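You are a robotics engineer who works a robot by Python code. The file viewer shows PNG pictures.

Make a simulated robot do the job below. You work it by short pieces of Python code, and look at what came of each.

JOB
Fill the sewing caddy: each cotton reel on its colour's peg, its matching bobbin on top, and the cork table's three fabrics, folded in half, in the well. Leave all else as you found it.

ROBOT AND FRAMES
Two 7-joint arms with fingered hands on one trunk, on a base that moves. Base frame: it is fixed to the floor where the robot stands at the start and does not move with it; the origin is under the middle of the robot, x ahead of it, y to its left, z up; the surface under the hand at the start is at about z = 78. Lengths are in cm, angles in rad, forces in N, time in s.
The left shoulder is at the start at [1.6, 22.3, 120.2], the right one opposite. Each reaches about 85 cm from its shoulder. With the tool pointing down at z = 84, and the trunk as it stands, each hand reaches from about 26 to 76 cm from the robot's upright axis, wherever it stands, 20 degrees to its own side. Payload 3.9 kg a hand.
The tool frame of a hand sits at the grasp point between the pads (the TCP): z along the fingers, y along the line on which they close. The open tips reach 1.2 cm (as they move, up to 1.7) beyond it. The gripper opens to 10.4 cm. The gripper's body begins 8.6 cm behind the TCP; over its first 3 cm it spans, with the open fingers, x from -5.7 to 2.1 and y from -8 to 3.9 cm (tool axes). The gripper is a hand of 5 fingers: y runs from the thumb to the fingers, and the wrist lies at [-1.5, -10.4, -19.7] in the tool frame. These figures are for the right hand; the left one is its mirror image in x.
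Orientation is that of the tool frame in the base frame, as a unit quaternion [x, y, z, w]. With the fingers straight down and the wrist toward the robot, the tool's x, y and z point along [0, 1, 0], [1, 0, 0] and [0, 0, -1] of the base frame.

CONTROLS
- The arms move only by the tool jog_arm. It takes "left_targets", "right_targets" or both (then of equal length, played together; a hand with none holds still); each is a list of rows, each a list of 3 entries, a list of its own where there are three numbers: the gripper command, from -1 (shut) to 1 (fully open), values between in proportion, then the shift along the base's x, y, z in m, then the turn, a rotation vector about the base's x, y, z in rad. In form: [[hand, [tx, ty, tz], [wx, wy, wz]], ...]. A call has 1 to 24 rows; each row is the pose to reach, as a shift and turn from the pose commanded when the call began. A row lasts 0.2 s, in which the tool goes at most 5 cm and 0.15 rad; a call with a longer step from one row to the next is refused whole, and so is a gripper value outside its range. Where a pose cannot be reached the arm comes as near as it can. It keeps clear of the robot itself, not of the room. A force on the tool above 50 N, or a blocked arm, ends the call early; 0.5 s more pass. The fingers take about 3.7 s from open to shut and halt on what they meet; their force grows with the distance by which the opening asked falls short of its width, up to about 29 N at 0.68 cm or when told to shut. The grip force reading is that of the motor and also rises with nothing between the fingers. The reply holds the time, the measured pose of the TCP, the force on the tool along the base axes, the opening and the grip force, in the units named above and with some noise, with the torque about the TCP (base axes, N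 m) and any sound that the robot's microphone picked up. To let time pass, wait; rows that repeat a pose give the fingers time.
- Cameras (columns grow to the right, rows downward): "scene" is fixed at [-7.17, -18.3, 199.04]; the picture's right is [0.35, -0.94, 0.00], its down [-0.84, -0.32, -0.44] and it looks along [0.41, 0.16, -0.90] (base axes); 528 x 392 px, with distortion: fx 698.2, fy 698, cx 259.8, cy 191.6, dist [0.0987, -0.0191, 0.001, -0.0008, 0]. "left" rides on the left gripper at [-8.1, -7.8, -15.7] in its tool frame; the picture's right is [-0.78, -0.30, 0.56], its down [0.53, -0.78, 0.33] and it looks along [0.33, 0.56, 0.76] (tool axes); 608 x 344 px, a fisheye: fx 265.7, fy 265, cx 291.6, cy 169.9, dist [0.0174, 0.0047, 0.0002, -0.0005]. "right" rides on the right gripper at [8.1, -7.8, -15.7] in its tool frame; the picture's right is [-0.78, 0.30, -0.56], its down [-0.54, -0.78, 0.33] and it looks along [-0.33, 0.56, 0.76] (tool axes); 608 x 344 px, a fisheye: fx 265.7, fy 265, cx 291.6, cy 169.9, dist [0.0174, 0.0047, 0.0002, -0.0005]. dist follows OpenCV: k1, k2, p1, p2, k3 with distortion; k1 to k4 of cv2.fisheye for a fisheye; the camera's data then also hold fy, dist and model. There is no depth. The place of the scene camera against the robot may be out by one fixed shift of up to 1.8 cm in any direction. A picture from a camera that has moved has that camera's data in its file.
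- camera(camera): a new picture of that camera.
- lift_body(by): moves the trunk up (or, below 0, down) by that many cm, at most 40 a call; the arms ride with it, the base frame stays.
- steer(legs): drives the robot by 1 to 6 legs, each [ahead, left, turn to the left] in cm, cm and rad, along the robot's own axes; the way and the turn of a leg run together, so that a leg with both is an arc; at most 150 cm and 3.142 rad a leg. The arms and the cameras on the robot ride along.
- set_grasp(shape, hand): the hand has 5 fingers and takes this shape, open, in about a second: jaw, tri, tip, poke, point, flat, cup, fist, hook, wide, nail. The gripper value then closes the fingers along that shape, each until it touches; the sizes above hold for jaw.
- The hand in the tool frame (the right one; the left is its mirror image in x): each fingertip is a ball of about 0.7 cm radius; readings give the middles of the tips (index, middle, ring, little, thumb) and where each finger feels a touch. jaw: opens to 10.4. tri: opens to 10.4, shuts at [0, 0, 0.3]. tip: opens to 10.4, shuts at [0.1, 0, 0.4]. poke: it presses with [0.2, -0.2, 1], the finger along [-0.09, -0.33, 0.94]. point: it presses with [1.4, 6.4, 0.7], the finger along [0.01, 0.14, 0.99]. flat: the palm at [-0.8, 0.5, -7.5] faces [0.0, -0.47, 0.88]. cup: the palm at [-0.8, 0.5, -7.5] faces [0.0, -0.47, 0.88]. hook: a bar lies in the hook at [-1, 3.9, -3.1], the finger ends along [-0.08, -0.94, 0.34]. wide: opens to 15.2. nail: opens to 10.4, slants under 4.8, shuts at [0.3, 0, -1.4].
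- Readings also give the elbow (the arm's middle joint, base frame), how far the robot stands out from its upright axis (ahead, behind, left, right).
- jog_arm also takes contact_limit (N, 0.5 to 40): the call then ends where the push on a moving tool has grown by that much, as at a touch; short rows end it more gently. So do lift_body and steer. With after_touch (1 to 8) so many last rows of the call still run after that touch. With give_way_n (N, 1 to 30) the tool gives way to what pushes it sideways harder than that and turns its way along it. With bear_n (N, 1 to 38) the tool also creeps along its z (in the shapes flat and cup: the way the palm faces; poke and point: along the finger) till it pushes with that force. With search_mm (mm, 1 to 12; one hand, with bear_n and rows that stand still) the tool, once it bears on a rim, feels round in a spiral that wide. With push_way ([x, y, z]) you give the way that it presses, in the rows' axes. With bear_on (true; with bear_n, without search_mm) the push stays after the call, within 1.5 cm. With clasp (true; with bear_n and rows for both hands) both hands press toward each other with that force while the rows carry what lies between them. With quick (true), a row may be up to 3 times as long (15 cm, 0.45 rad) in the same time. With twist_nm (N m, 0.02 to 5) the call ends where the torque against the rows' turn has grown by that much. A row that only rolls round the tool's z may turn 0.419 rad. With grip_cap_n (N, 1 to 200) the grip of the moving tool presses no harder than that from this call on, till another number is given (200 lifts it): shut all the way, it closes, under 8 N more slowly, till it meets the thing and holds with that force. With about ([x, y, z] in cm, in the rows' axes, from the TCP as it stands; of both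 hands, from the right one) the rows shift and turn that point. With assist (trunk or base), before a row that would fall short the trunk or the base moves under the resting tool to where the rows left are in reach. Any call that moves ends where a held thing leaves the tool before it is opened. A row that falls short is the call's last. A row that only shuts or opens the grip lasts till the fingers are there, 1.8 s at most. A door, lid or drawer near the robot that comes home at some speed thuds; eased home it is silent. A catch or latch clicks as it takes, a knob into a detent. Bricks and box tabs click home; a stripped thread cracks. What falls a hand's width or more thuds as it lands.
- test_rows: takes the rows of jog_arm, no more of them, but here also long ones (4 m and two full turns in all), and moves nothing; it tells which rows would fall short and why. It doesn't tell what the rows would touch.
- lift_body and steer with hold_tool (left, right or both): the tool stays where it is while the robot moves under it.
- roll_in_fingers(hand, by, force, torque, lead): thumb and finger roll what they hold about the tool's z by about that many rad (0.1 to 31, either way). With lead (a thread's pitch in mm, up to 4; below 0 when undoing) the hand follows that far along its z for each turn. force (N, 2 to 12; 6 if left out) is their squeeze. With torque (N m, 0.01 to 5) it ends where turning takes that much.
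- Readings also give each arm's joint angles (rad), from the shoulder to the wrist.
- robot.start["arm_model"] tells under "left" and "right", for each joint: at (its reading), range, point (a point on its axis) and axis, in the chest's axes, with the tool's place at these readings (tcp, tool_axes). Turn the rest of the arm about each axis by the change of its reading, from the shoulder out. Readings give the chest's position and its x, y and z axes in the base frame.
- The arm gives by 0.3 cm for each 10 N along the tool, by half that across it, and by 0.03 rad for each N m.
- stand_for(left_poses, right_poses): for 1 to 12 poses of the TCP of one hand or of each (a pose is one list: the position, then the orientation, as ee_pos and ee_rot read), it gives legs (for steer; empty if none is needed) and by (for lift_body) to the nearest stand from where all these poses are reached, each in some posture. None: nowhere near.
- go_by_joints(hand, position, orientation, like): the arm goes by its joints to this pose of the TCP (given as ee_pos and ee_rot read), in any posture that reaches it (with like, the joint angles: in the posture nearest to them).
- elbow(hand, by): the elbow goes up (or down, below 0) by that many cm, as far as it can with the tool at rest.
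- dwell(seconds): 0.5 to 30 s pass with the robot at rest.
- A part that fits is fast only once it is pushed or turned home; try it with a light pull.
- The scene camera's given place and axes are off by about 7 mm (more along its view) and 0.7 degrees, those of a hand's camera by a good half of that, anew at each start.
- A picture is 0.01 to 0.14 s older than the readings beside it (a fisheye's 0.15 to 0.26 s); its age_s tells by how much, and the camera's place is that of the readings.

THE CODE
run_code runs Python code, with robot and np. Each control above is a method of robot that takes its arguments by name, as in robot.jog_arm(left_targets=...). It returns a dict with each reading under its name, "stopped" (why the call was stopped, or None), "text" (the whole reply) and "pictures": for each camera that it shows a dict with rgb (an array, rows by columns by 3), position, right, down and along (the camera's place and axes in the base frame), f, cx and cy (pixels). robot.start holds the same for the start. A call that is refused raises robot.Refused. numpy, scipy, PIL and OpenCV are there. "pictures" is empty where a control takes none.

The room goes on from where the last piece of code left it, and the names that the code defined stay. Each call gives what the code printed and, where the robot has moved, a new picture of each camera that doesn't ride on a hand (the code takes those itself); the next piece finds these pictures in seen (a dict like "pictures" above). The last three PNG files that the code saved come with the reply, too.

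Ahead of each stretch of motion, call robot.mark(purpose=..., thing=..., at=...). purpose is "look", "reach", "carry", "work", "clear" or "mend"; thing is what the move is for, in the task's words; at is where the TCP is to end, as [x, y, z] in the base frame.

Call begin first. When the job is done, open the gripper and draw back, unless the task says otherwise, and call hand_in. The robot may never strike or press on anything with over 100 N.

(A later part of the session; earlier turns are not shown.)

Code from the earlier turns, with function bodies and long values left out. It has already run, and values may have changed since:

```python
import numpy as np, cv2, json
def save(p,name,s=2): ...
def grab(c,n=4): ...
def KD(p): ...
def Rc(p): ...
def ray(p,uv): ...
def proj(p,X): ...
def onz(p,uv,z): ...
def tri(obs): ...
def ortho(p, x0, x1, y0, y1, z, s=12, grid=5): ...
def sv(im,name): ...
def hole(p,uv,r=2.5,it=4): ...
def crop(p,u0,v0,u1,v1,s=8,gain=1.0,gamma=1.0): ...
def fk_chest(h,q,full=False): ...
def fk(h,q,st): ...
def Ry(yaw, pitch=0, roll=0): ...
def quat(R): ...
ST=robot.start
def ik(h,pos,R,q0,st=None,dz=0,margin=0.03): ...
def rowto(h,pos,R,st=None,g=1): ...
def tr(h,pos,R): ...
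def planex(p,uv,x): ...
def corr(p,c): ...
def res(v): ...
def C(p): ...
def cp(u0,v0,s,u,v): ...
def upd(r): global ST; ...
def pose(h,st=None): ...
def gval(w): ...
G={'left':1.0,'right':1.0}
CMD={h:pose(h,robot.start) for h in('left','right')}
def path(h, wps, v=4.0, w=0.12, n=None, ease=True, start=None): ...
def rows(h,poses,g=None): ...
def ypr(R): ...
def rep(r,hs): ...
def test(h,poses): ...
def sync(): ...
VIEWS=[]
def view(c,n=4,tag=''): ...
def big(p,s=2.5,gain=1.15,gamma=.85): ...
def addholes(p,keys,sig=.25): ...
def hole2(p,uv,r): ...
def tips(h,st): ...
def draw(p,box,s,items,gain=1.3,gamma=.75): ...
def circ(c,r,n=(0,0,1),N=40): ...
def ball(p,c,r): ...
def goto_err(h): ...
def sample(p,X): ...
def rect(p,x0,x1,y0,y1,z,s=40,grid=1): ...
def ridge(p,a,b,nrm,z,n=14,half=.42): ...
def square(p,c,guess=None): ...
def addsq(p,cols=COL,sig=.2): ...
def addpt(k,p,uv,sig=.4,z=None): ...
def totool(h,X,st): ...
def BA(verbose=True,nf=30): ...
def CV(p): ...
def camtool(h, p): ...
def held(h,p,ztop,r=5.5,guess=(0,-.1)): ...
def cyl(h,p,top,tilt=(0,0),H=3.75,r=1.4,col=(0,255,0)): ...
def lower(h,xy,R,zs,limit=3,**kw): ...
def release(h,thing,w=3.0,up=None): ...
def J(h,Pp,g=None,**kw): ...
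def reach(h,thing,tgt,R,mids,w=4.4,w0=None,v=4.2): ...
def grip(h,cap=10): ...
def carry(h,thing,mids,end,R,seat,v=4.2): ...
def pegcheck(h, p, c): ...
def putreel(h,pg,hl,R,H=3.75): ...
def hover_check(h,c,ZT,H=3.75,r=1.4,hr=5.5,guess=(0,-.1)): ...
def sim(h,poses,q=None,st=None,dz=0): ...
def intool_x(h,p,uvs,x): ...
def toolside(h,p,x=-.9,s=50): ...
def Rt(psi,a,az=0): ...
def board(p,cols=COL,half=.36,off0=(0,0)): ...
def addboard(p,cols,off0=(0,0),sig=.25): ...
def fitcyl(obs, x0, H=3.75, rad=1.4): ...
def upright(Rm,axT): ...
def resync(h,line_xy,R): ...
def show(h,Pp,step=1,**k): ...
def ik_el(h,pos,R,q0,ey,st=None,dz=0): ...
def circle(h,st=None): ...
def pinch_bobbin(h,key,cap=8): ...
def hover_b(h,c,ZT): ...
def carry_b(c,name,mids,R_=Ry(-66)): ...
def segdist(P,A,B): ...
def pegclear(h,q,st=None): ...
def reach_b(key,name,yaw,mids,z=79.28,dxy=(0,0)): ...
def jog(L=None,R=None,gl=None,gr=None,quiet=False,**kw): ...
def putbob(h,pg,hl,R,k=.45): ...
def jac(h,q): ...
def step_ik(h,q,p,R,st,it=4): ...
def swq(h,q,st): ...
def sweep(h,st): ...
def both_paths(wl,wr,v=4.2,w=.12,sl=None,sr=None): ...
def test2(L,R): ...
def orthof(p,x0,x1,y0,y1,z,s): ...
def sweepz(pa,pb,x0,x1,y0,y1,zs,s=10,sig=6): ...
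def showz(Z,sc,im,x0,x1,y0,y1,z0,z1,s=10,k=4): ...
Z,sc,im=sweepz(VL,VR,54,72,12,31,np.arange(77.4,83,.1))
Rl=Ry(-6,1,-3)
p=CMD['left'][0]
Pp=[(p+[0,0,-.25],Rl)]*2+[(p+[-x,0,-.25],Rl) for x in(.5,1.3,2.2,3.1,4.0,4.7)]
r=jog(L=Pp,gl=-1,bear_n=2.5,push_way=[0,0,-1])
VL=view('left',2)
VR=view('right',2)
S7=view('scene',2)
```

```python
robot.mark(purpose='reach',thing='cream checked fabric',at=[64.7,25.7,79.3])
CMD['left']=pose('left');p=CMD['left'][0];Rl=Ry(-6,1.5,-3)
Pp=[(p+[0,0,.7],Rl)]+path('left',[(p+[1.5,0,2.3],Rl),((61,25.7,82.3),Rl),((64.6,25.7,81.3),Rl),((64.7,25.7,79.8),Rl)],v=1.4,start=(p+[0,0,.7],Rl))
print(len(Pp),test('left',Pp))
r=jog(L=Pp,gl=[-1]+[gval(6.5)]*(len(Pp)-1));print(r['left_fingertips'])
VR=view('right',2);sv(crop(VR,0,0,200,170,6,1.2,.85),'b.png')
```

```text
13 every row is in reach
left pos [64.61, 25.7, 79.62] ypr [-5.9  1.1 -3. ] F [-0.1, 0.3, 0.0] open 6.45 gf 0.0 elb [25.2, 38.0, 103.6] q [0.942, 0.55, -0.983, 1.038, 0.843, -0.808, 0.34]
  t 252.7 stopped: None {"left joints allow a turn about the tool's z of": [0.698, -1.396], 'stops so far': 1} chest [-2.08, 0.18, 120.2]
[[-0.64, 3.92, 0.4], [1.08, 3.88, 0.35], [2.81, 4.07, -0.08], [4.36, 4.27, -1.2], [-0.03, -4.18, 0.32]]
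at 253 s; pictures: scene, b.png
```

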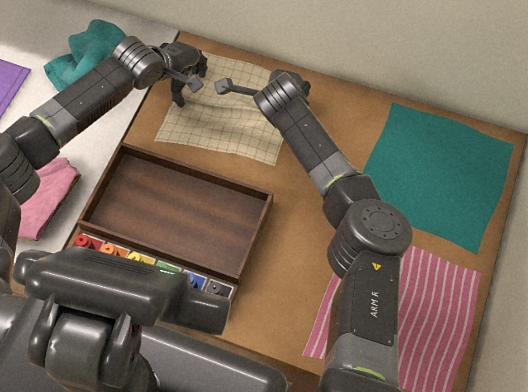

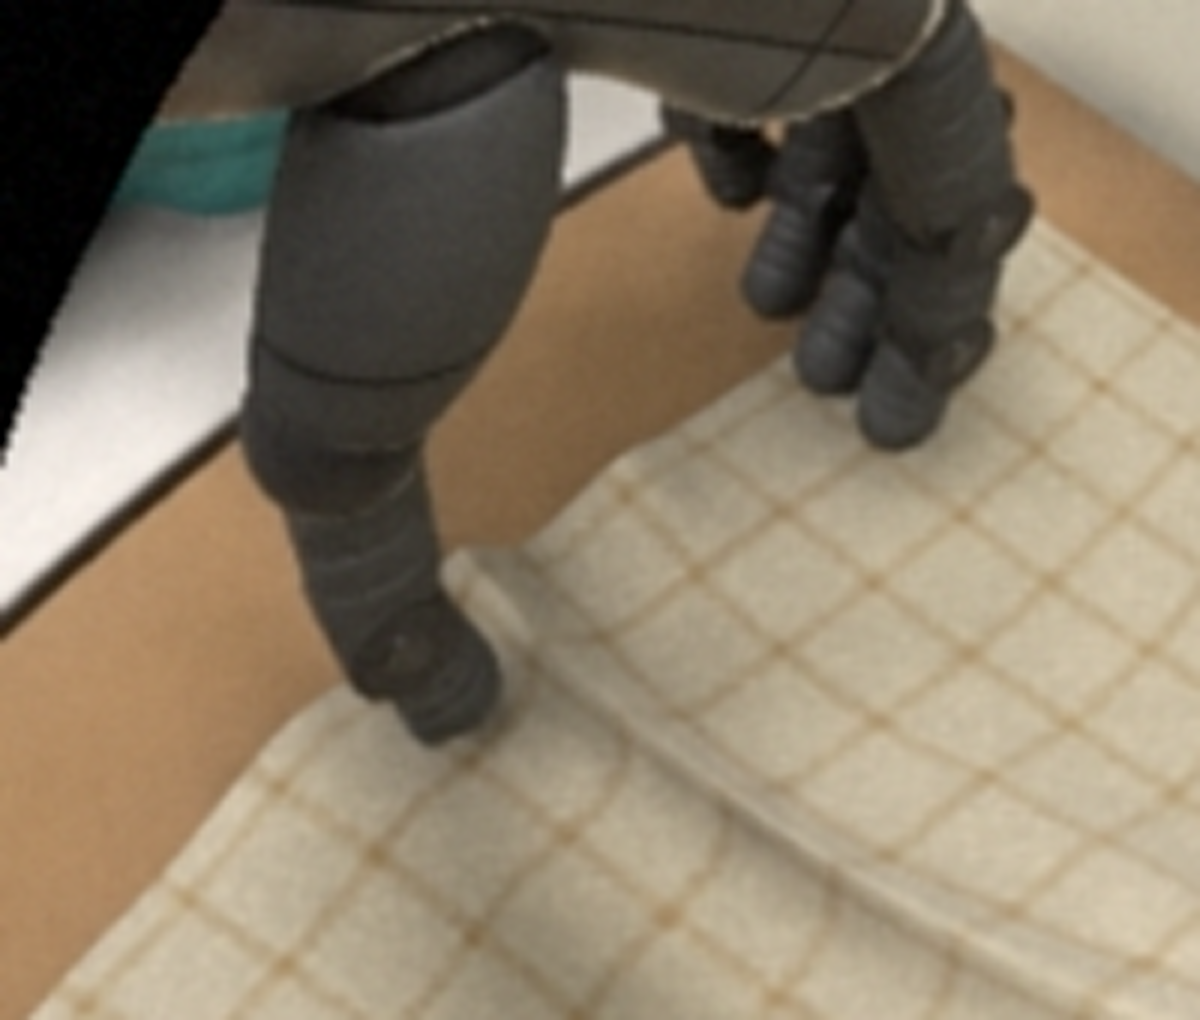

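```python
robot.mark(purpose='work',thing='cream checked fabric',at=[64.7,25.7,79.3])
l0=CMD['left'][0]-[0,0,.15]
r=jog(L=[(l0,Rl)]*6,gl=[G['left']]*4+[-1]*2,bear_n=2.5,push_way=[0,0,-1],grip_cap_n=15)
print(r['left_fingertips'],r['right_fingertips'],r['right_force'])
VL=view('left',2);VR=view('right',2)
sv(np.hstack([crop(VR,0,0,200,170,4,1.2,.85),crop(VL,230,150,430,320,4,1.2,.85)]),'b.png')
sv(np.hstack([ortho(C(VL),46,79,0,33,77.8,22,1),ortho(C(VR),46,79,0,33,77.8,22,1)]),'a.png')
```

```text
left pos [64.63, 25.7, 79.43] ypr [-5.9  1.1 -3.1] F [-0.5, 0.1, 3.9] open 0.0 gf 15.1 elb [25.2, 37.9, 103.5] q [0.941, 0.546, -0.983, 1.028, 0.843, -0.801, 0.335]
  t 257.2 stopped: None {'left_mean force': [0.1, 0.1, 2.65], 'right_mean force': [-0.52, -0.48, -0.07], "left joints allow a turn about the tool's z of": [0.698, -1.396], 'stops so far': 1} chest [-2.14, 0.15, 120.21]
[[-0.12, 0.43, 0.35], [1.03, 0.34, 0.43], [2.85, -0.02, 0.02], [4.32, 0.19, -1.17], [0.19, -0.88, 0.45]] [[0.17, 0.58, 0.57], [-1.08, 3.05, 0.27], [-2.7, 1.19, -0.01], [-4.26, 1.29, -1.24], [-0.34, -0.64, 0.2]] [-0.6, -0.5, 0.0]
at 257 s; pictures: scene, b.png, a.png
```

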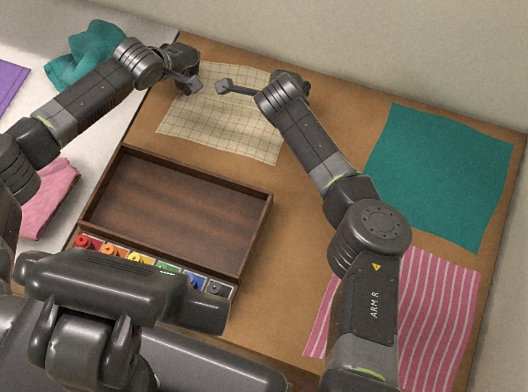

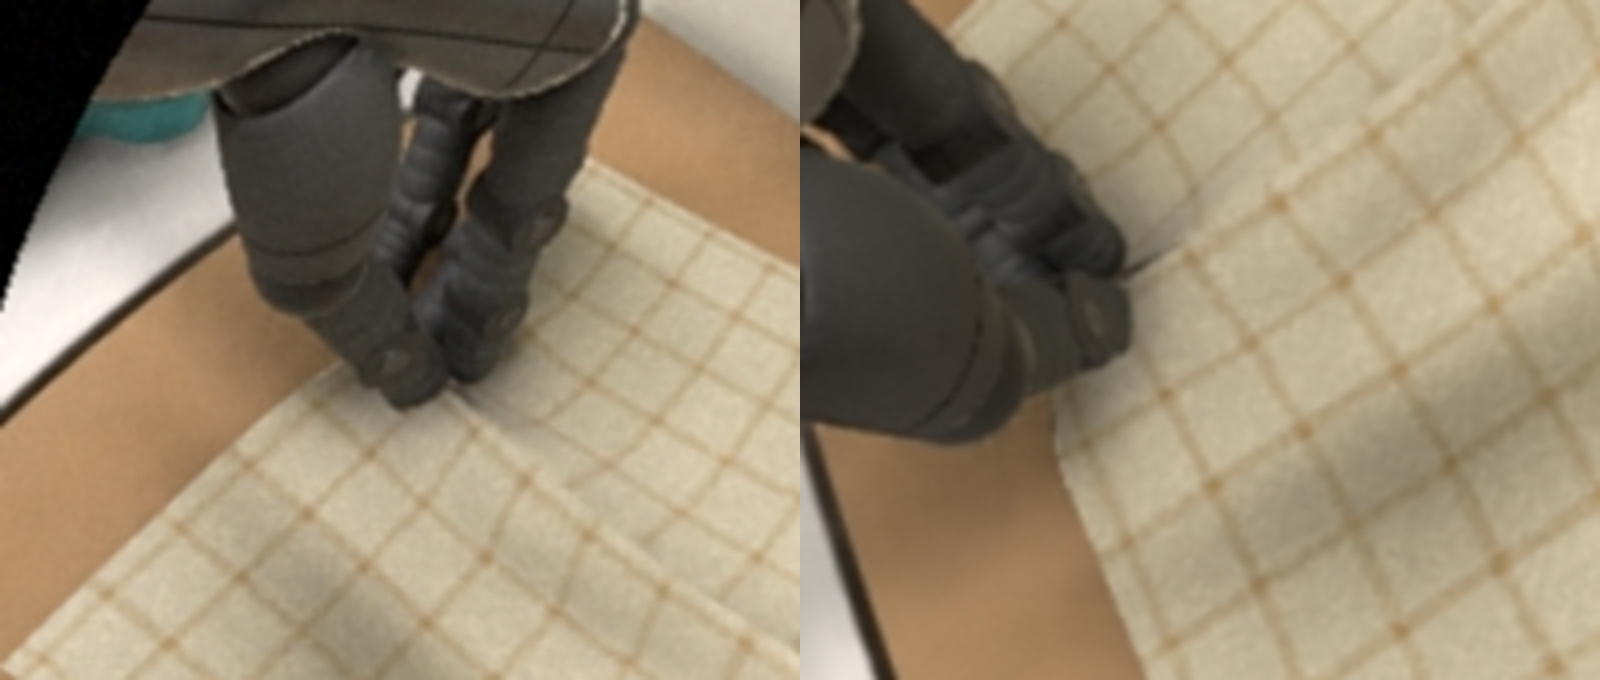

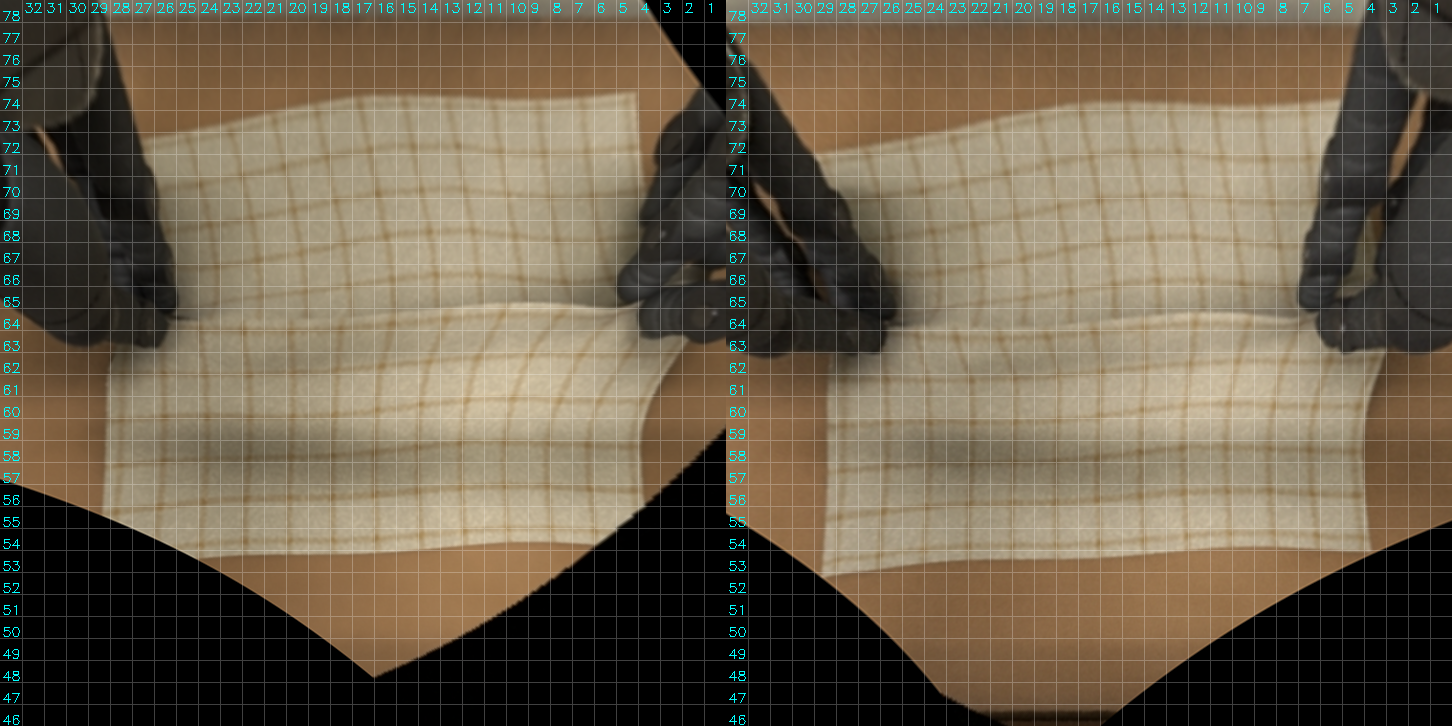

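```python
robot.mark(purpose='work',thing='cream checked fabric',at=[63.5,25.5,88])
CMD['left']=pose('left');CMD['right']=pose('right')
l0,Rl=CMD['left'];r0,Rr_=CMD['right']
L=[(np.array([x,25.6,z]),Rl) for x,z in((64.6,80.1),(64.3,81.2),(63.9,82.6),(63.6,84.2),(63.4,85.8),(63.4,87.2),(63.4,88))]
R=[(np.array([63.35,7.3,z]),Rr_) for z in(82.4,82.5,83.0,84.3,85.8,87.2,88)]
r=jog(L=L,R=R)
print(r['left_fingertips'],r['right_fingertips'])
VL=view('left',2);VR=view('right',2)
sv(np.vstack([big(VL,2),big(VR,2)]),'b.png')
```

```text
left pos [63.42, 25.64, 87.85] ypr [-5.8  1.1 -3. ] F [0.1, 0.3, -0.4] open 0.0 gf 14.8 elb [24.8, 40.9, 106.1] q [1.004, 0.651, -0.942, 1.276, 0.85, -1.011, 0.424]
right pos [63.33, 7.39, 87.96] ypr [ 7.9 -0.9  4.5] F [-0.3, -0.3, 0.0] open 1.08 gf 15.0 elb [33.1, -19.4, 111.2] q [1.309, -0.028, -1.456, 0.866, 0.834, -0.991, 0.934]
  t 258.9 stopped: None {"left joints allow a turn about the tool's z of": [1.047, -1.745], "right joints allow a turn about the tool's z of": [0.698, -0.873], 'stops so far': 1} chest [-2.08, 0.19, 120.17]
[[-0.12, 0.43, 0.35], [1.03, 0.34, 0.43], [2.85, -0.02, 0.02], [4.32, 0.19, -1.17], [0.16, -0.91, 0.29]] [[0.17, 0.58, 0.57], [-1.08, 3.05, 0.27], [-2.7, 1.19, -0.01], [-4.26, 1.29, -1.24], [-0.34, -0.64, 0.2]]
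at 262 s; pictures: scene, b.png
```

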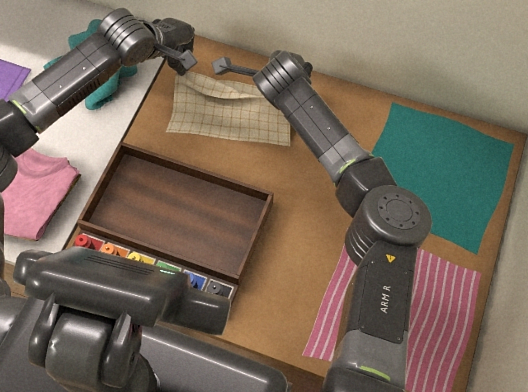

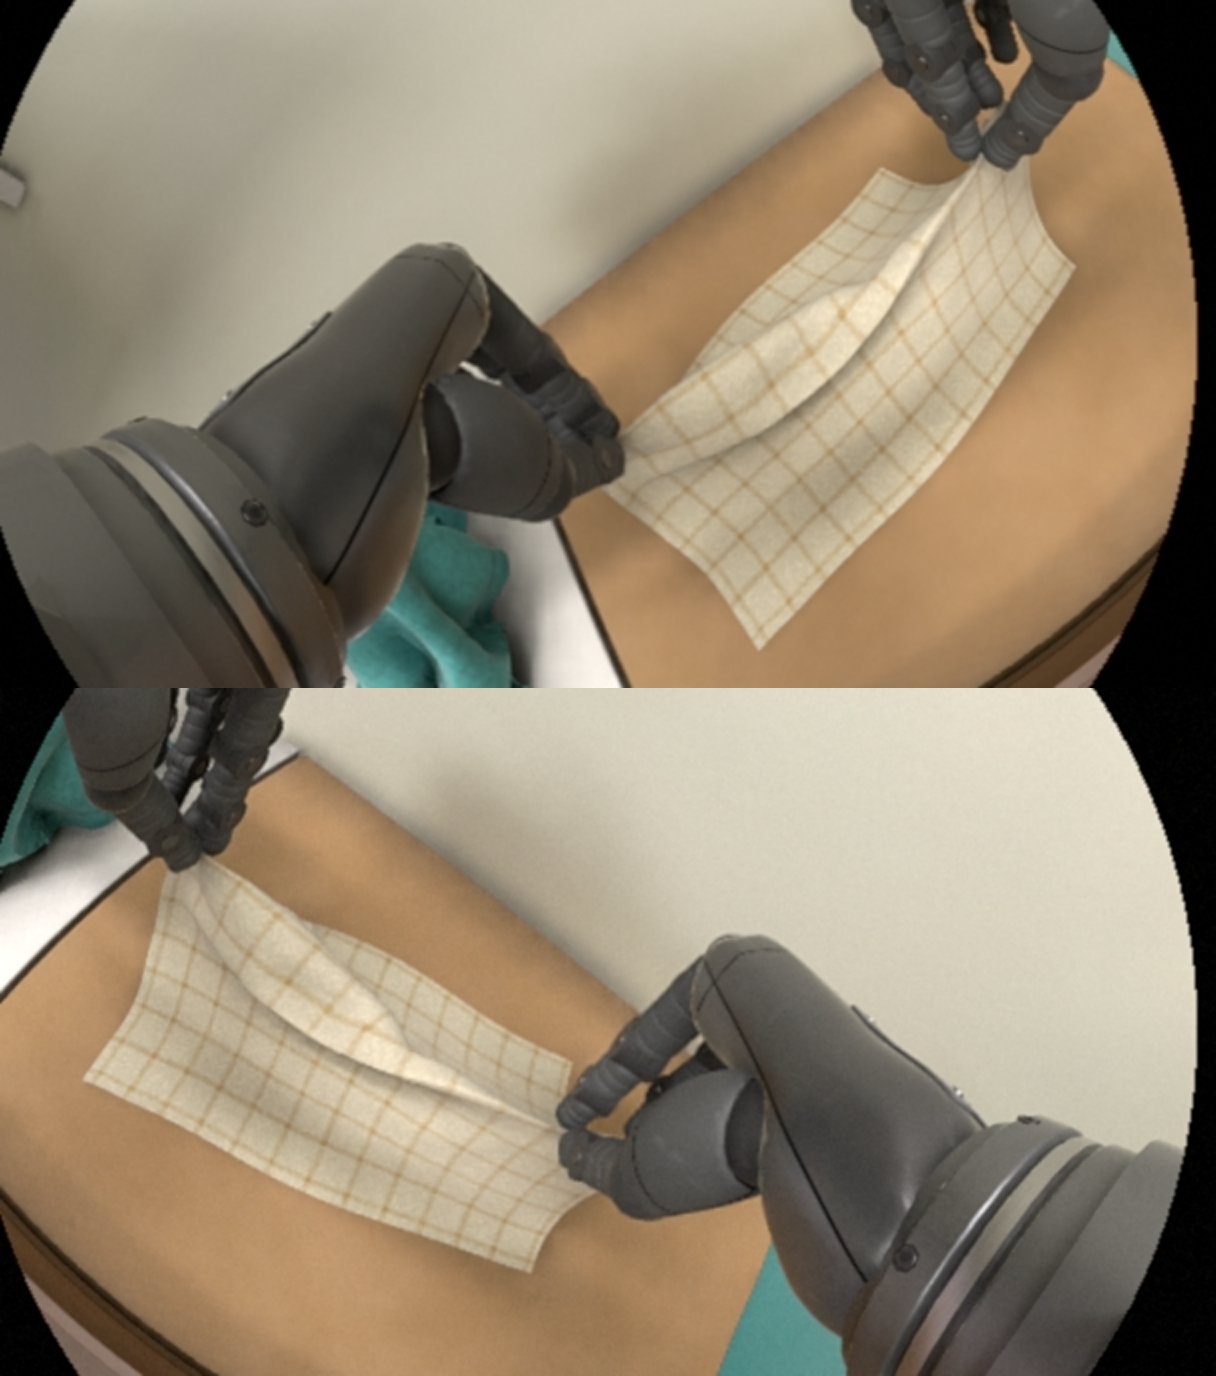

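```python
print(ST.keys())
p=view('scene'); sv(big(p['rgb'],2) if False else p['rgb'],'s.png')
```

```text
dict_keys(['stopped', 'text', 'time_s', 'left_ee_pos', 'left_ee_rot', 'left_force', 'left_torque', 'left_opening', 'left_gripper_force', 'left_shape', 'left_fingertips', 'left_joint angles', 'left_elbow', 'right_ee_pos', 'right_ee_rot', 'right_force', 'right_torque', 'right_opening', 'right_gripper_force', 'right_shape', 'right_fingertips', 'right_joint angles', 'right_elbow', 'trunk travel left (down, up)', 'robot x, y, heading', 'stands out', 'chest position', 'chest axes', 'pictures', 'arm_model', "left joints allow a turn about the tool's z of", 'left_mean force', 'left_touch', 'right_mean force', "right joints allow a turn about the tool's z of", 'right_touch', 'stopped in row 6 (right hand)', 'the right forearm leant on something, up to 47 N', 'stops so far', 'stopped (right hand)', 'stopped in row 4 (right hand)', 'stopped in row 3 (left hand)'])
at 267 s; pictures: s.png
```

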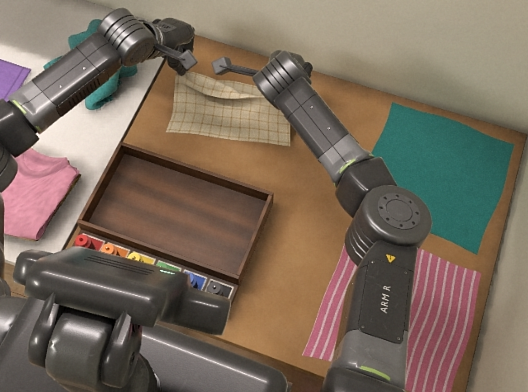

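```python
pl=view('left'); pr=view('right')
sv(big(pl,2),'l.png'); sv(big(pr,2),'r.png')
print(CMD, G)
print(ST['text'])
```

```text
{'left': (array([63.4, 25.6, 88. ]), array([[ 0.10354113,  0.99454425,  0.01268737],
       [ 0.99314277, -0.10268223, -0.05589091],
       [-0.05428321,  0.01838738, -0.99835627]])), 'right': (array([63.35,  7.3 , 88.  ]), array([[-0.13449694,  0.99056167, -0.02642252],
       [ 0.98776246,  0.13614647,  0.07608847],
       [ 0.07896765, -0.01586551, -0.99675092]]))} {'left': -1.0, 'right': -1.0}
time_s: 258.9
left_ee_pos: [63.42, 25.64, 87.85]
left_ee_rot: [0.742, 0.67, -0.013, 0.025]
left_force: [0.1, 0.3, -0.4]
left_torque: [-0.06, -0.01, -0.03]
left_opening: 0.0
left_gripper_force: 14.8
left_shape: jaw
left_fingertips: [[-0.12, 0.43, 0.35], [1.03, 0.34, 0.43], [2.85, -0.02, 0.02], [4.32, 0.19, -1.17], [0.16, -0.91, 0.29]]
left_joint angles: [1.004, 0.651, -0.942, 1.276, 0.85, -1.011, 0.424]
left_elbow: [24.8, 40.9, 106.1]
right_ee_pos: [63.33, 7.39, 87.96]
right_ee_rot: [0.656, 0.753, 0.02, -0.035]
right_force: [-0.3, -0.3, 0.0]
right_torque: [0.05, -0.04, 0.0]
right_opening: 1.08
right_gripper_force: 15.0
right_shape: jaw
right_fingertips: [[0.17, 0.58, 0.57], [-1.08, 3.05, 0.27], [-2.7, 1.19, -0.01], [-4.26, 1.29, -1.24], [-0.34, -0.64, 0.2]]
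right_joint angles: [1.309, -0.028, -1.456, 0.866, 0.834, -0.991, 0.934]
right_elbow: [33.1, -19.4, 111.2]
left joints allow a turn about the tool's z of: [1.047, -1.745]
right joints allow a turn about the tool's z of: [0.698, -0.873]
trunk travel left (down, up): [-31.6, 7.5]
robot x, y, heading: [0.03, -0.11, 0.002]
stands out: [70.0, 36.0, 49.0, 28.0]
chest position: [-2.08, 0.19, 120.17]
chest axes: [[0.9997, 0.0, -0.0244], [0.0, 1.0, -0.0016], [0.0244, 0.0016, 0.9997]]
stops so far: 1
at 274 s; pictures: l.png, r.png
```

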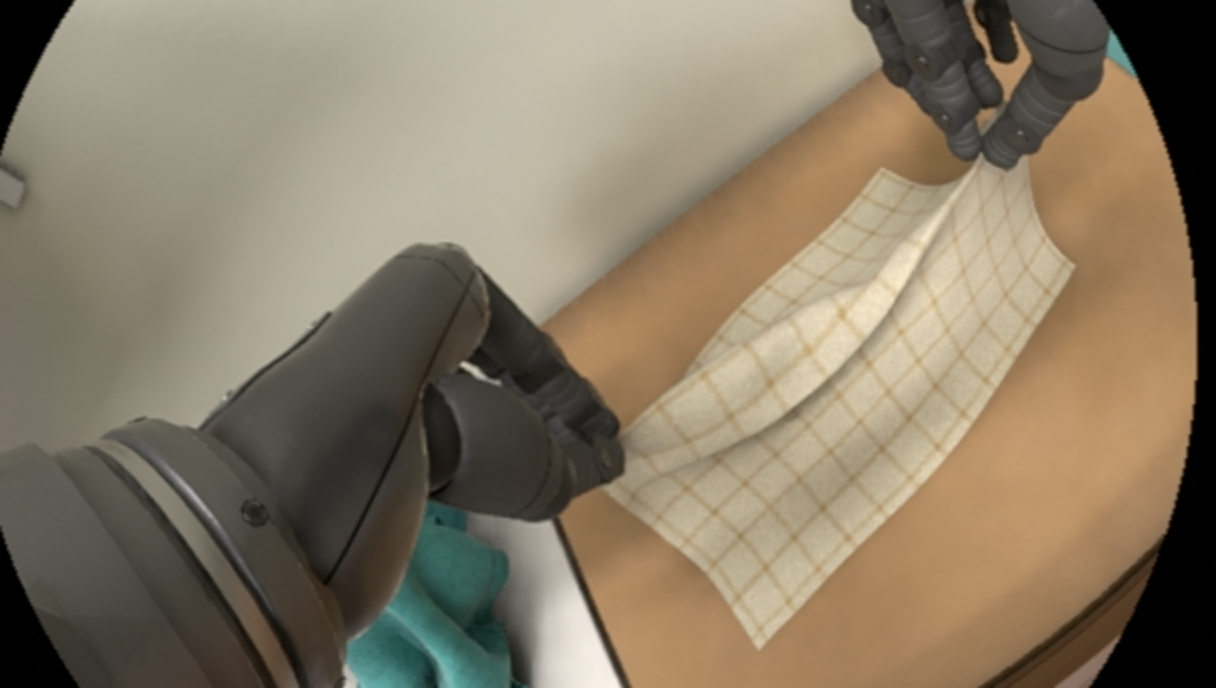

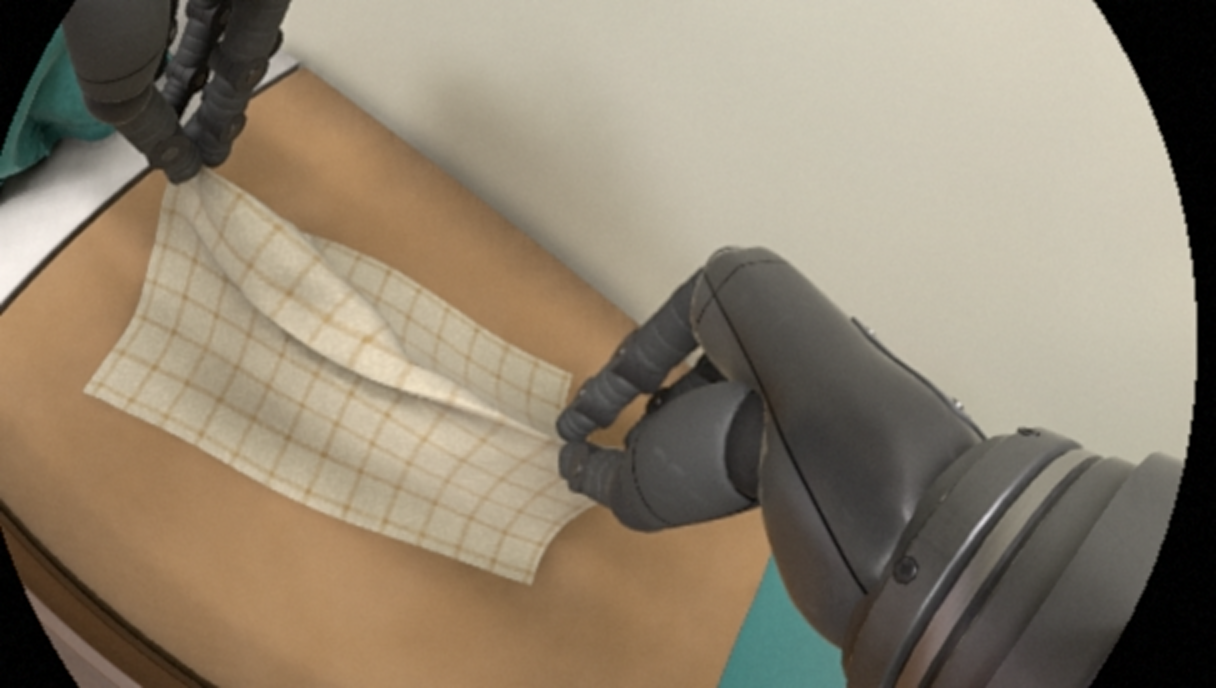

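```python
Rl=CMD['left'][1]; Rr_=CMD['right'][1]
wl=[((62.5,25.8,93),Rl),((56,26.1,97.5),Rl)]
wr=[((62.5,7.2,93),Rr_),((56,7.3,97.5),Rr_)]
L,R=both_paths(wl,wr,v=2.5)
print(len(L),test2(L,R)); show('left',L,2); show('right',R,2)
wl2=wl+[((40,26.2,97.5),Rl),((33,26.2,94),Rl),((33,26.2,90),Rl),((38,26.2,84),Rl),((42,26.2,81),Rl)]
wr2=wr+[((40,7.4,97.5),Rr_),((33,7.4,94),Rr_),((33,7.4,90),Rr_),((38,7.4,84),Rr_),((42,7.4,81),Rr_)]
L2,R2=both_paths(wl2,wr2,v=3.5)
print(len(L2),test2(L2,R2)); s1=show('left',L2,3); s2=show('right',R2,3)
print([round(float(np.ravel(pegclear('left',a[2]))[0]),1) for a in s1]); print([round(float(np.ravel(pegclear('right',a[2]))[0]),1) for a in s2])
```

```text
7 every row is in reach
every row is in reach err 0.0 min y 41.2 min z 106.5 [[25.0, 41.0, 106.0], [25.0, 42.0, 108.0], [23.0, 45.0, 109.0], [21.0, 46.0, 109.0]] [ 1.03  0.87 -0.87  1.71  0.93 -1.26  0.59]
every row is in reach err 0.0 min y -24.7 min z 111.7 [[33.0, -20.0, 112.0], [34.0, -21.0, 114.0], [34.0, -23.0, 115.0], [34.0, -25.0, 115.0]] [ 1.42  0.14 -1.42  1.38  0.85 -1.31  1.16]
17 every row is in reach
every row is in reach err 0.03 min y 41.4 min z 106.3 [[25.0, 41.0, 107.0], [22.0, 46.0, 109.0], [16.0, 51.0, 110.0], [8.0, 54.0, 115.0], [6.0, 54.0, 114.0], [10.0, 52.0, 107.0]] [ 0.52  1.1  -0.97  2.04  0.5  -0.92  0.97]
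every row is in reach err 0.0 min y -27.1 min z 106.4 [[34.0, -20.0, 112.0], [34.0, -24.0, 115.0], [34.0, -27.0, 114.0], [33.0, -26.0, 113.0], [32.0, -26.0, 108.0], [31.0, -27.0, 106.0]] [ 1.16  0.2  -1.72  1.72  0.47 -1.31  1.62]
[17.6, 19.1, 20.6, 22.2, 23.6, 24.9, 25.4, 25.9, 26.3, 26.0, 24.5, 21.4, 18.1, 15.3, 13.2, 11.7, 11.3]
[28.6, 30.6, 31.7, 32.0, 31.1, 29.9, 28.8, 27.9, 27.2, 26.2, 24.6, 21.6, 18.3, 15.6, 13.6, 12.2, 11.9]
at 281 s; pictures: scene
```

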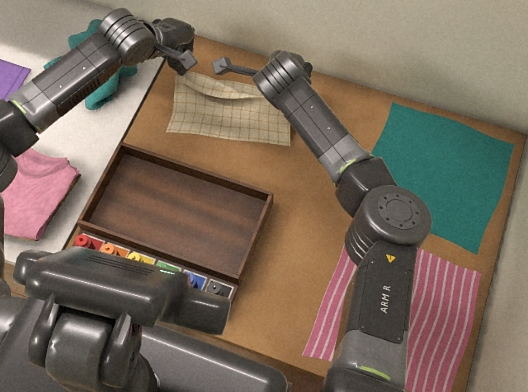

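```python
def circ_q(h,q,st=None):
    st=st or ST; pts=fk(h,q,st)[2]; S,E,W=pts[1],pts[3],pts[5]; u=(W-S)/np.linalg.norm(W-S); c=S+u*((E-S)@u); r=np.linalg.norm(E-c)
    d=np.array([0,0,-1.]);d=d-u*(d@u);d/=np.linalg.norm(d);o=np.cross(u,d)*(1 if h=='left' else -1)
    th=np.radians(np.arange(-30,150)); ys=c[1]+r*(np.cos(th)*d[1]+np.sin(th)*o[1])
    return round(ys.min(),1),round(np.degrees(np.arctan2((E-c)@o,(E-c)@d)))
print([circ_q('right',a[2]) for a in s2])
robot.mark(purpose='carry',thing='cream checked fabric',at=[56,7.3,97.5])
r=jog(L=L,R=R)
pl=view('left'); pr=view('right')
sv(big(pl,2),'l.png'); sv(big(pr,2),'r.png'); sv(view('scene')['rgb'],'s.png')
print(circle('right')[-1])
```

```text
[(np.float64(-19.8), 77), (np.float64(-21.1), 77), (np.float64(-22.8), 78), (np.float64(-24.4), 78), (np.float64(-25.7), 78), (np.float64(-26.6), 78), (np.float64(-27.2), 78), (np.float64(-27.3), 78), (np.float64(-27.1), 78), (np.float64(-26.5), 78), (np.float64(-25.7), 77), (np.float64(-25.8), 77), (np.float64(-26.3), 77), (np.float64(-27.0), 78), (np.float64(-27.3), 79), (np.float64(-27.2), 80), (np.float64(-27.1), 81)]
left pos [55.99, 26.09, 97.35] ypr [-5.8  1.1 -3. ] F [0.4, 0.2, 0.0] open 0.0 gf 14.9 elb [21.2, 46.3, 109.4] q [1.031, 0.869, -0.883, 1.712, 0.923, -1.257, 0.597]
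right pos [56.04, 7.32, 97.44] ypr [ 7.8 -0.8  4.6] F [-0.5, -0.7, 0.2] open 1.08 gf 14.9 elb [33.9, -24.9, 115.0] q [1.424, 0.14, -1.424, 1.381, 0.848, -1.306, 1.161]
  t 283.0 stopped: None {"left joints allow a turn about the tool's z of": [2.094, -2.793], "right joints allow a turn about the tool's z of": [1.222, -1.745], 'stops so far': 1} chest [-2.13, 0.18, 120.22]
78.61074187176979
at 291 s; pictures: scene, l.png, r.png, s.png
```

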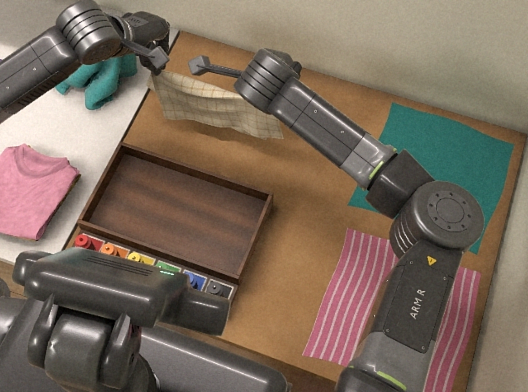

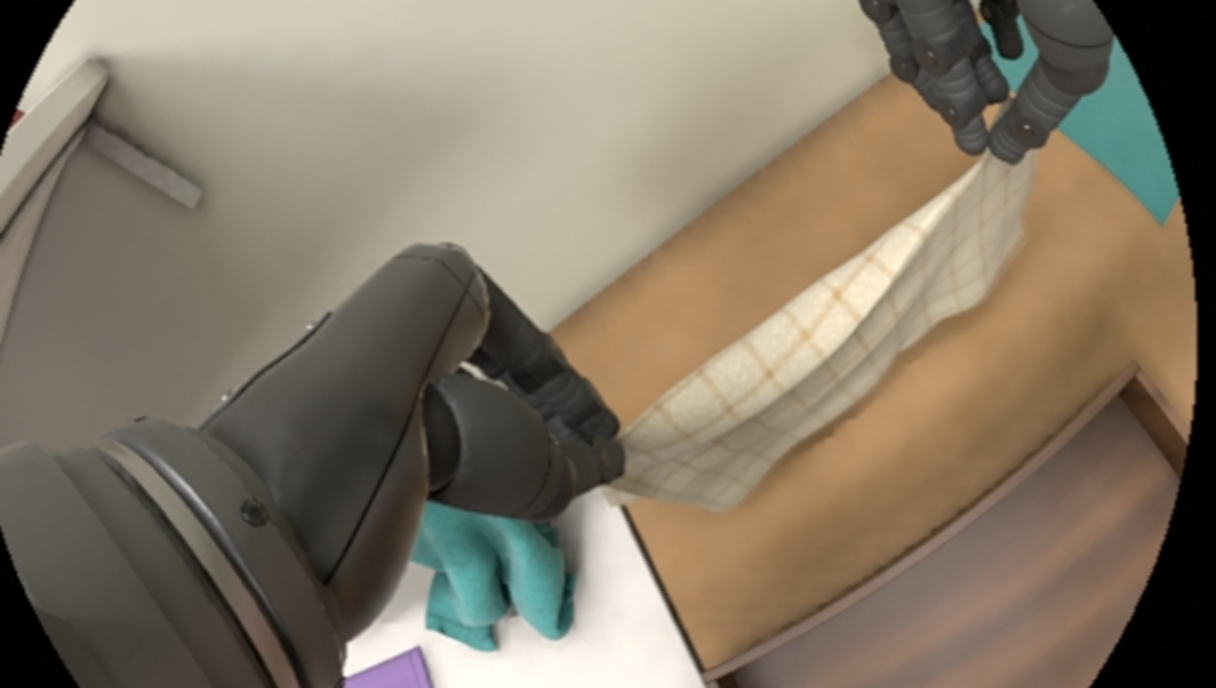

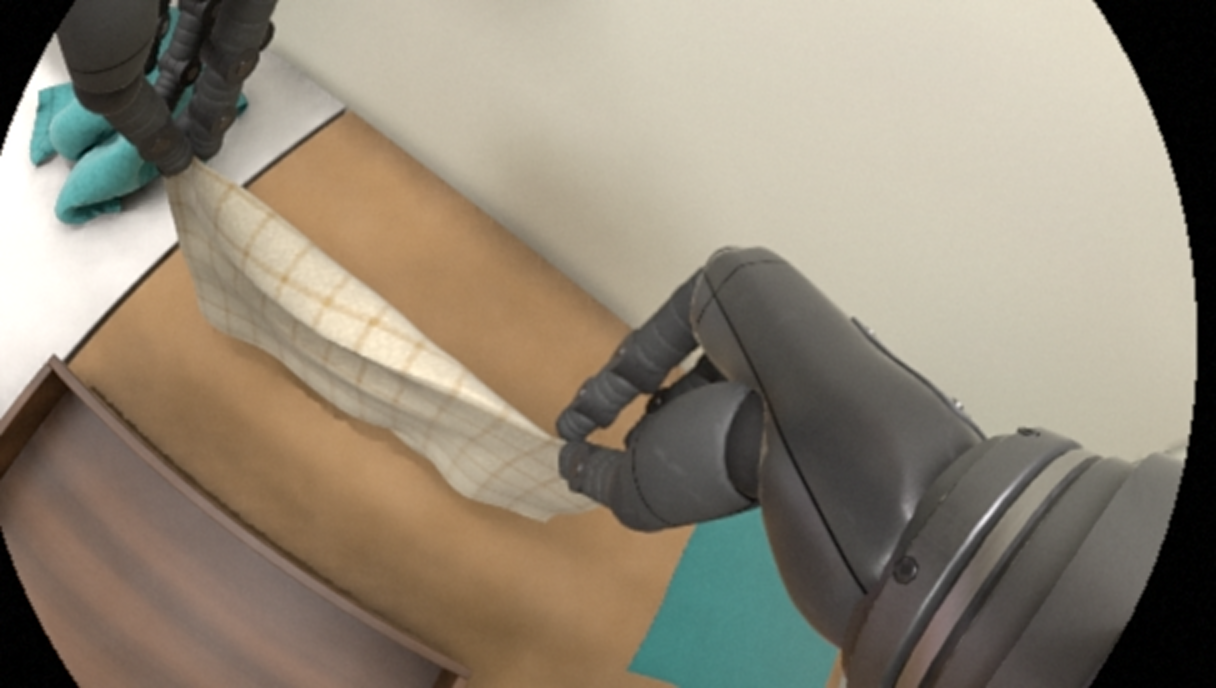

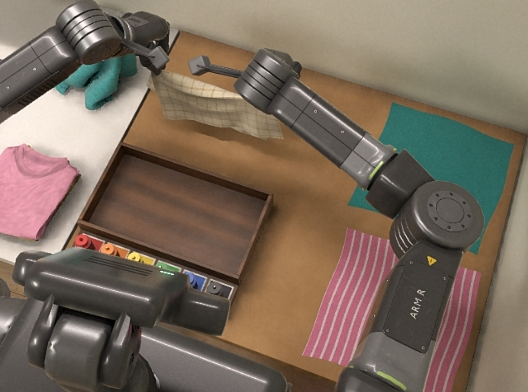

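```python
cl,cr=C(pl),C(pr)
for a,b in [((738,506),(207,316)),((1027,241),(548,520)),((980,303),(470,497))]:
    print(tri([(cl,(a[0]/2,a[1]/2)),(cr,(b[0]/2,b[1]/2))]))
ps=view('scene',8); sv(crop(ps,130,50,310,160,6,1.2,.9),'s.png')
sv(crop(pl,280,50,550,280,4,1.2,.9),'l.png'); sv(crop(pr,60,50,330,280,4,1.2,.9),'r.png')
```

```text
(array([53.7313057 , 24.90145705, 85.34426084]), [array([-0.8, -1.2]), array([-0.9,  1.2])])
(array([55.75917115,  2.4983228 , 85.43248707]), [array([-2. , -2.7]), array([-1.9,  2.6])])
(array([55.17355557,  6.72682302, 83.43171899]), [array([-0.7, -0.8]), array([-0.5,  0.9])])
at 298 s; pictures: s.png, l.png, r.png
```

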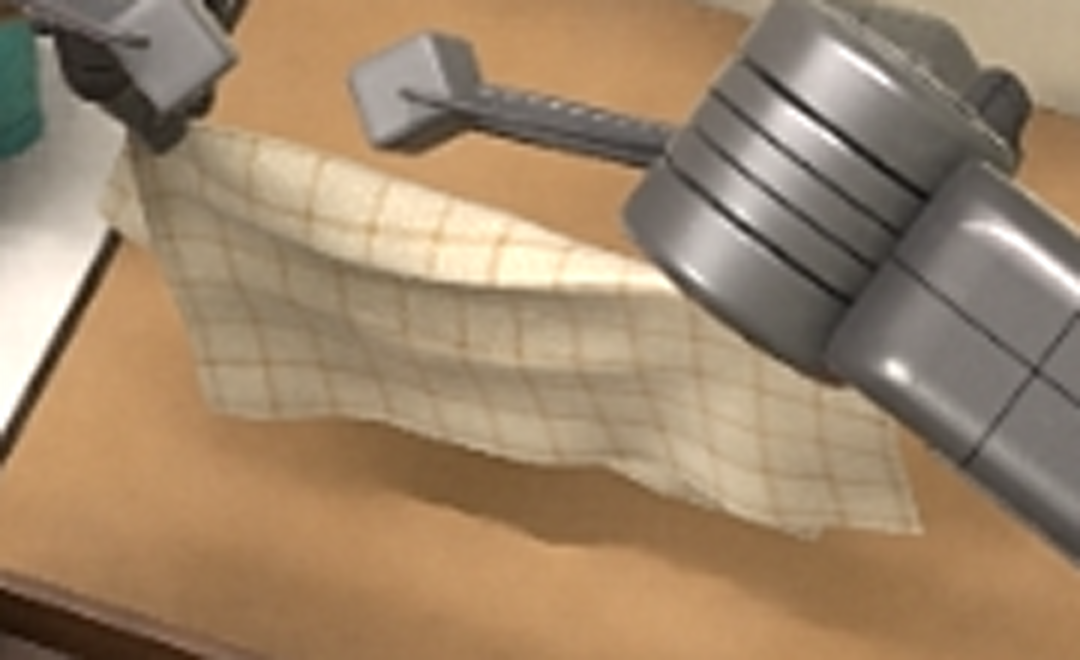

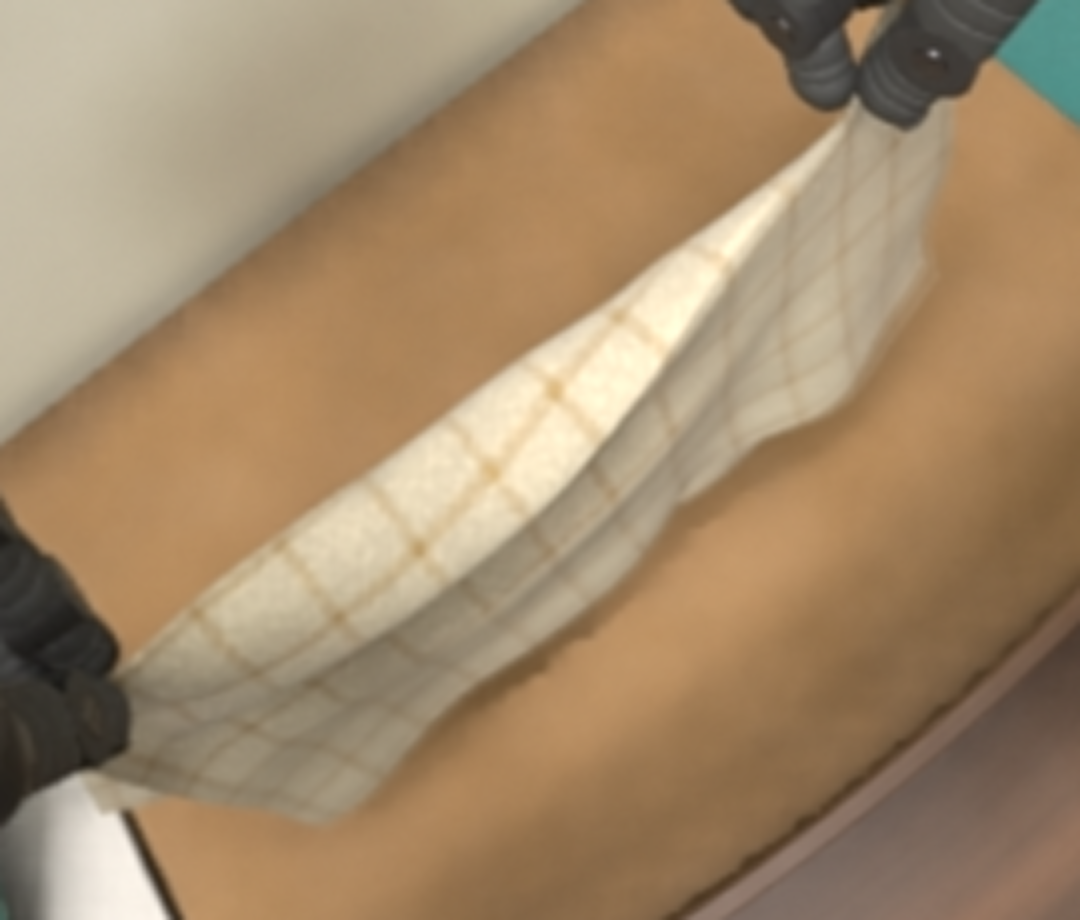

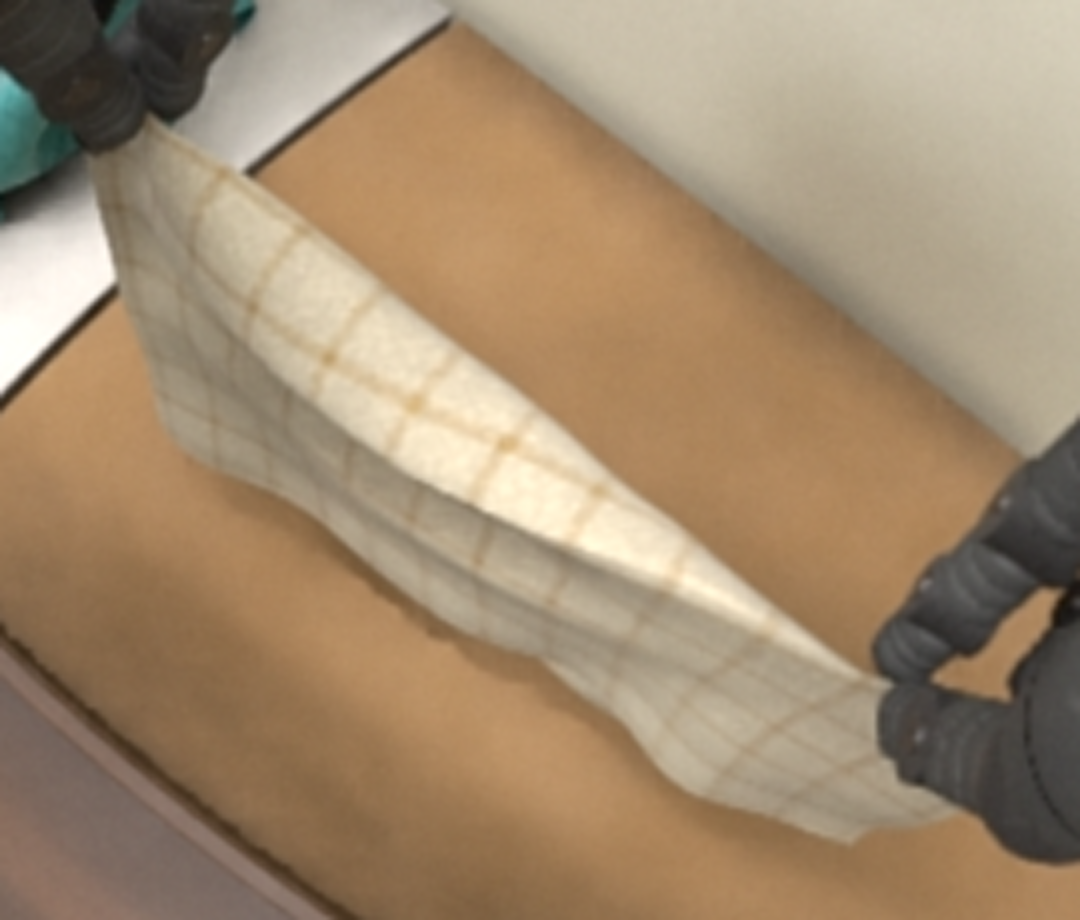

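```python
print([(i,v['name'],v['st']['time_s']) for i,v in enumerate(VIEWS)][-24:])
cand=[v for v in VIEWS if abs(v['st']['time_s']-258.9)<0.05]
pl0=[v for v in cand if v['name']=='left'][-1]; pr0=[v for v in cand if v['name']=='right'][-1]
c0l,c0r=C(pl0),C(pr0)
for a,b in [((760,648),(85,390)),((1075,265),(532,584)),((880,168),(572,374))]:
    print(tri([(c0l,(a[0]/2,a[1]/2)),(c0r,(b[0]/2,b[1]/2))]))
def enh(p,box,s):
    u0,v0,u1,v1=box; f=p['f32'][v0:v1,u0:u1]
    f=cv2.resize(f,None,fx=s,fy=s,interpolation=cv2.INTER_CUBIC)
    b=cv2.GaussianBlur(f,(0,0),s*4); g=np.clip(f*1.1+2.2*(f-b),0,255)
    return g.astype(np.uint8)
sv(enh(pl0,(290,60,550,335),4),'l.png'); sv(enh(pr0,(30,70,310,300),4),'r.png')
```

```text
[(88, 'left', 237.5), (89, 'right', 237.5), (90, 'left', 238.5), (91, 'right', 238.5), (92, 'left', 238.5), (93, 'right', 238.5), (94, 'scene', 238.5), (95, 'left', 240.8), (96, 'right', 240.8), (97, 'left', 245.2), (98, 'right', 245.2), (99, 'scene', 245.2), (100, 'right', 252.7), (101, 'left', 257.2), (102, 'right', 257.2), (103, 'left', 258.9), (104, 'right', 258.9), (105, 'scene', 258.9), (106, 'left', 258.9), (107, 'right', 258.9), (108, 'left', 283.0), (109, 'right', 283.0), (110, 'scene', 283.0), (111, 'scene', 283.0)]
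(array([53.7098469 , 26.4055352 , 78.03320493]), [array([0.1, 0.2]), array([ 0.1, -0.1])])
(array([59.37548373,  2.31747614, 77.88164478]), [array([0.4, 0.4]), array([ 0.2, -0.4])])
(array([71.61424571,  5.92804499, 77.62106894]), [array([0.2, 0.3]), array([ 0.2, -0.3])])
at 298 s; pictures: l.png, r.png
```

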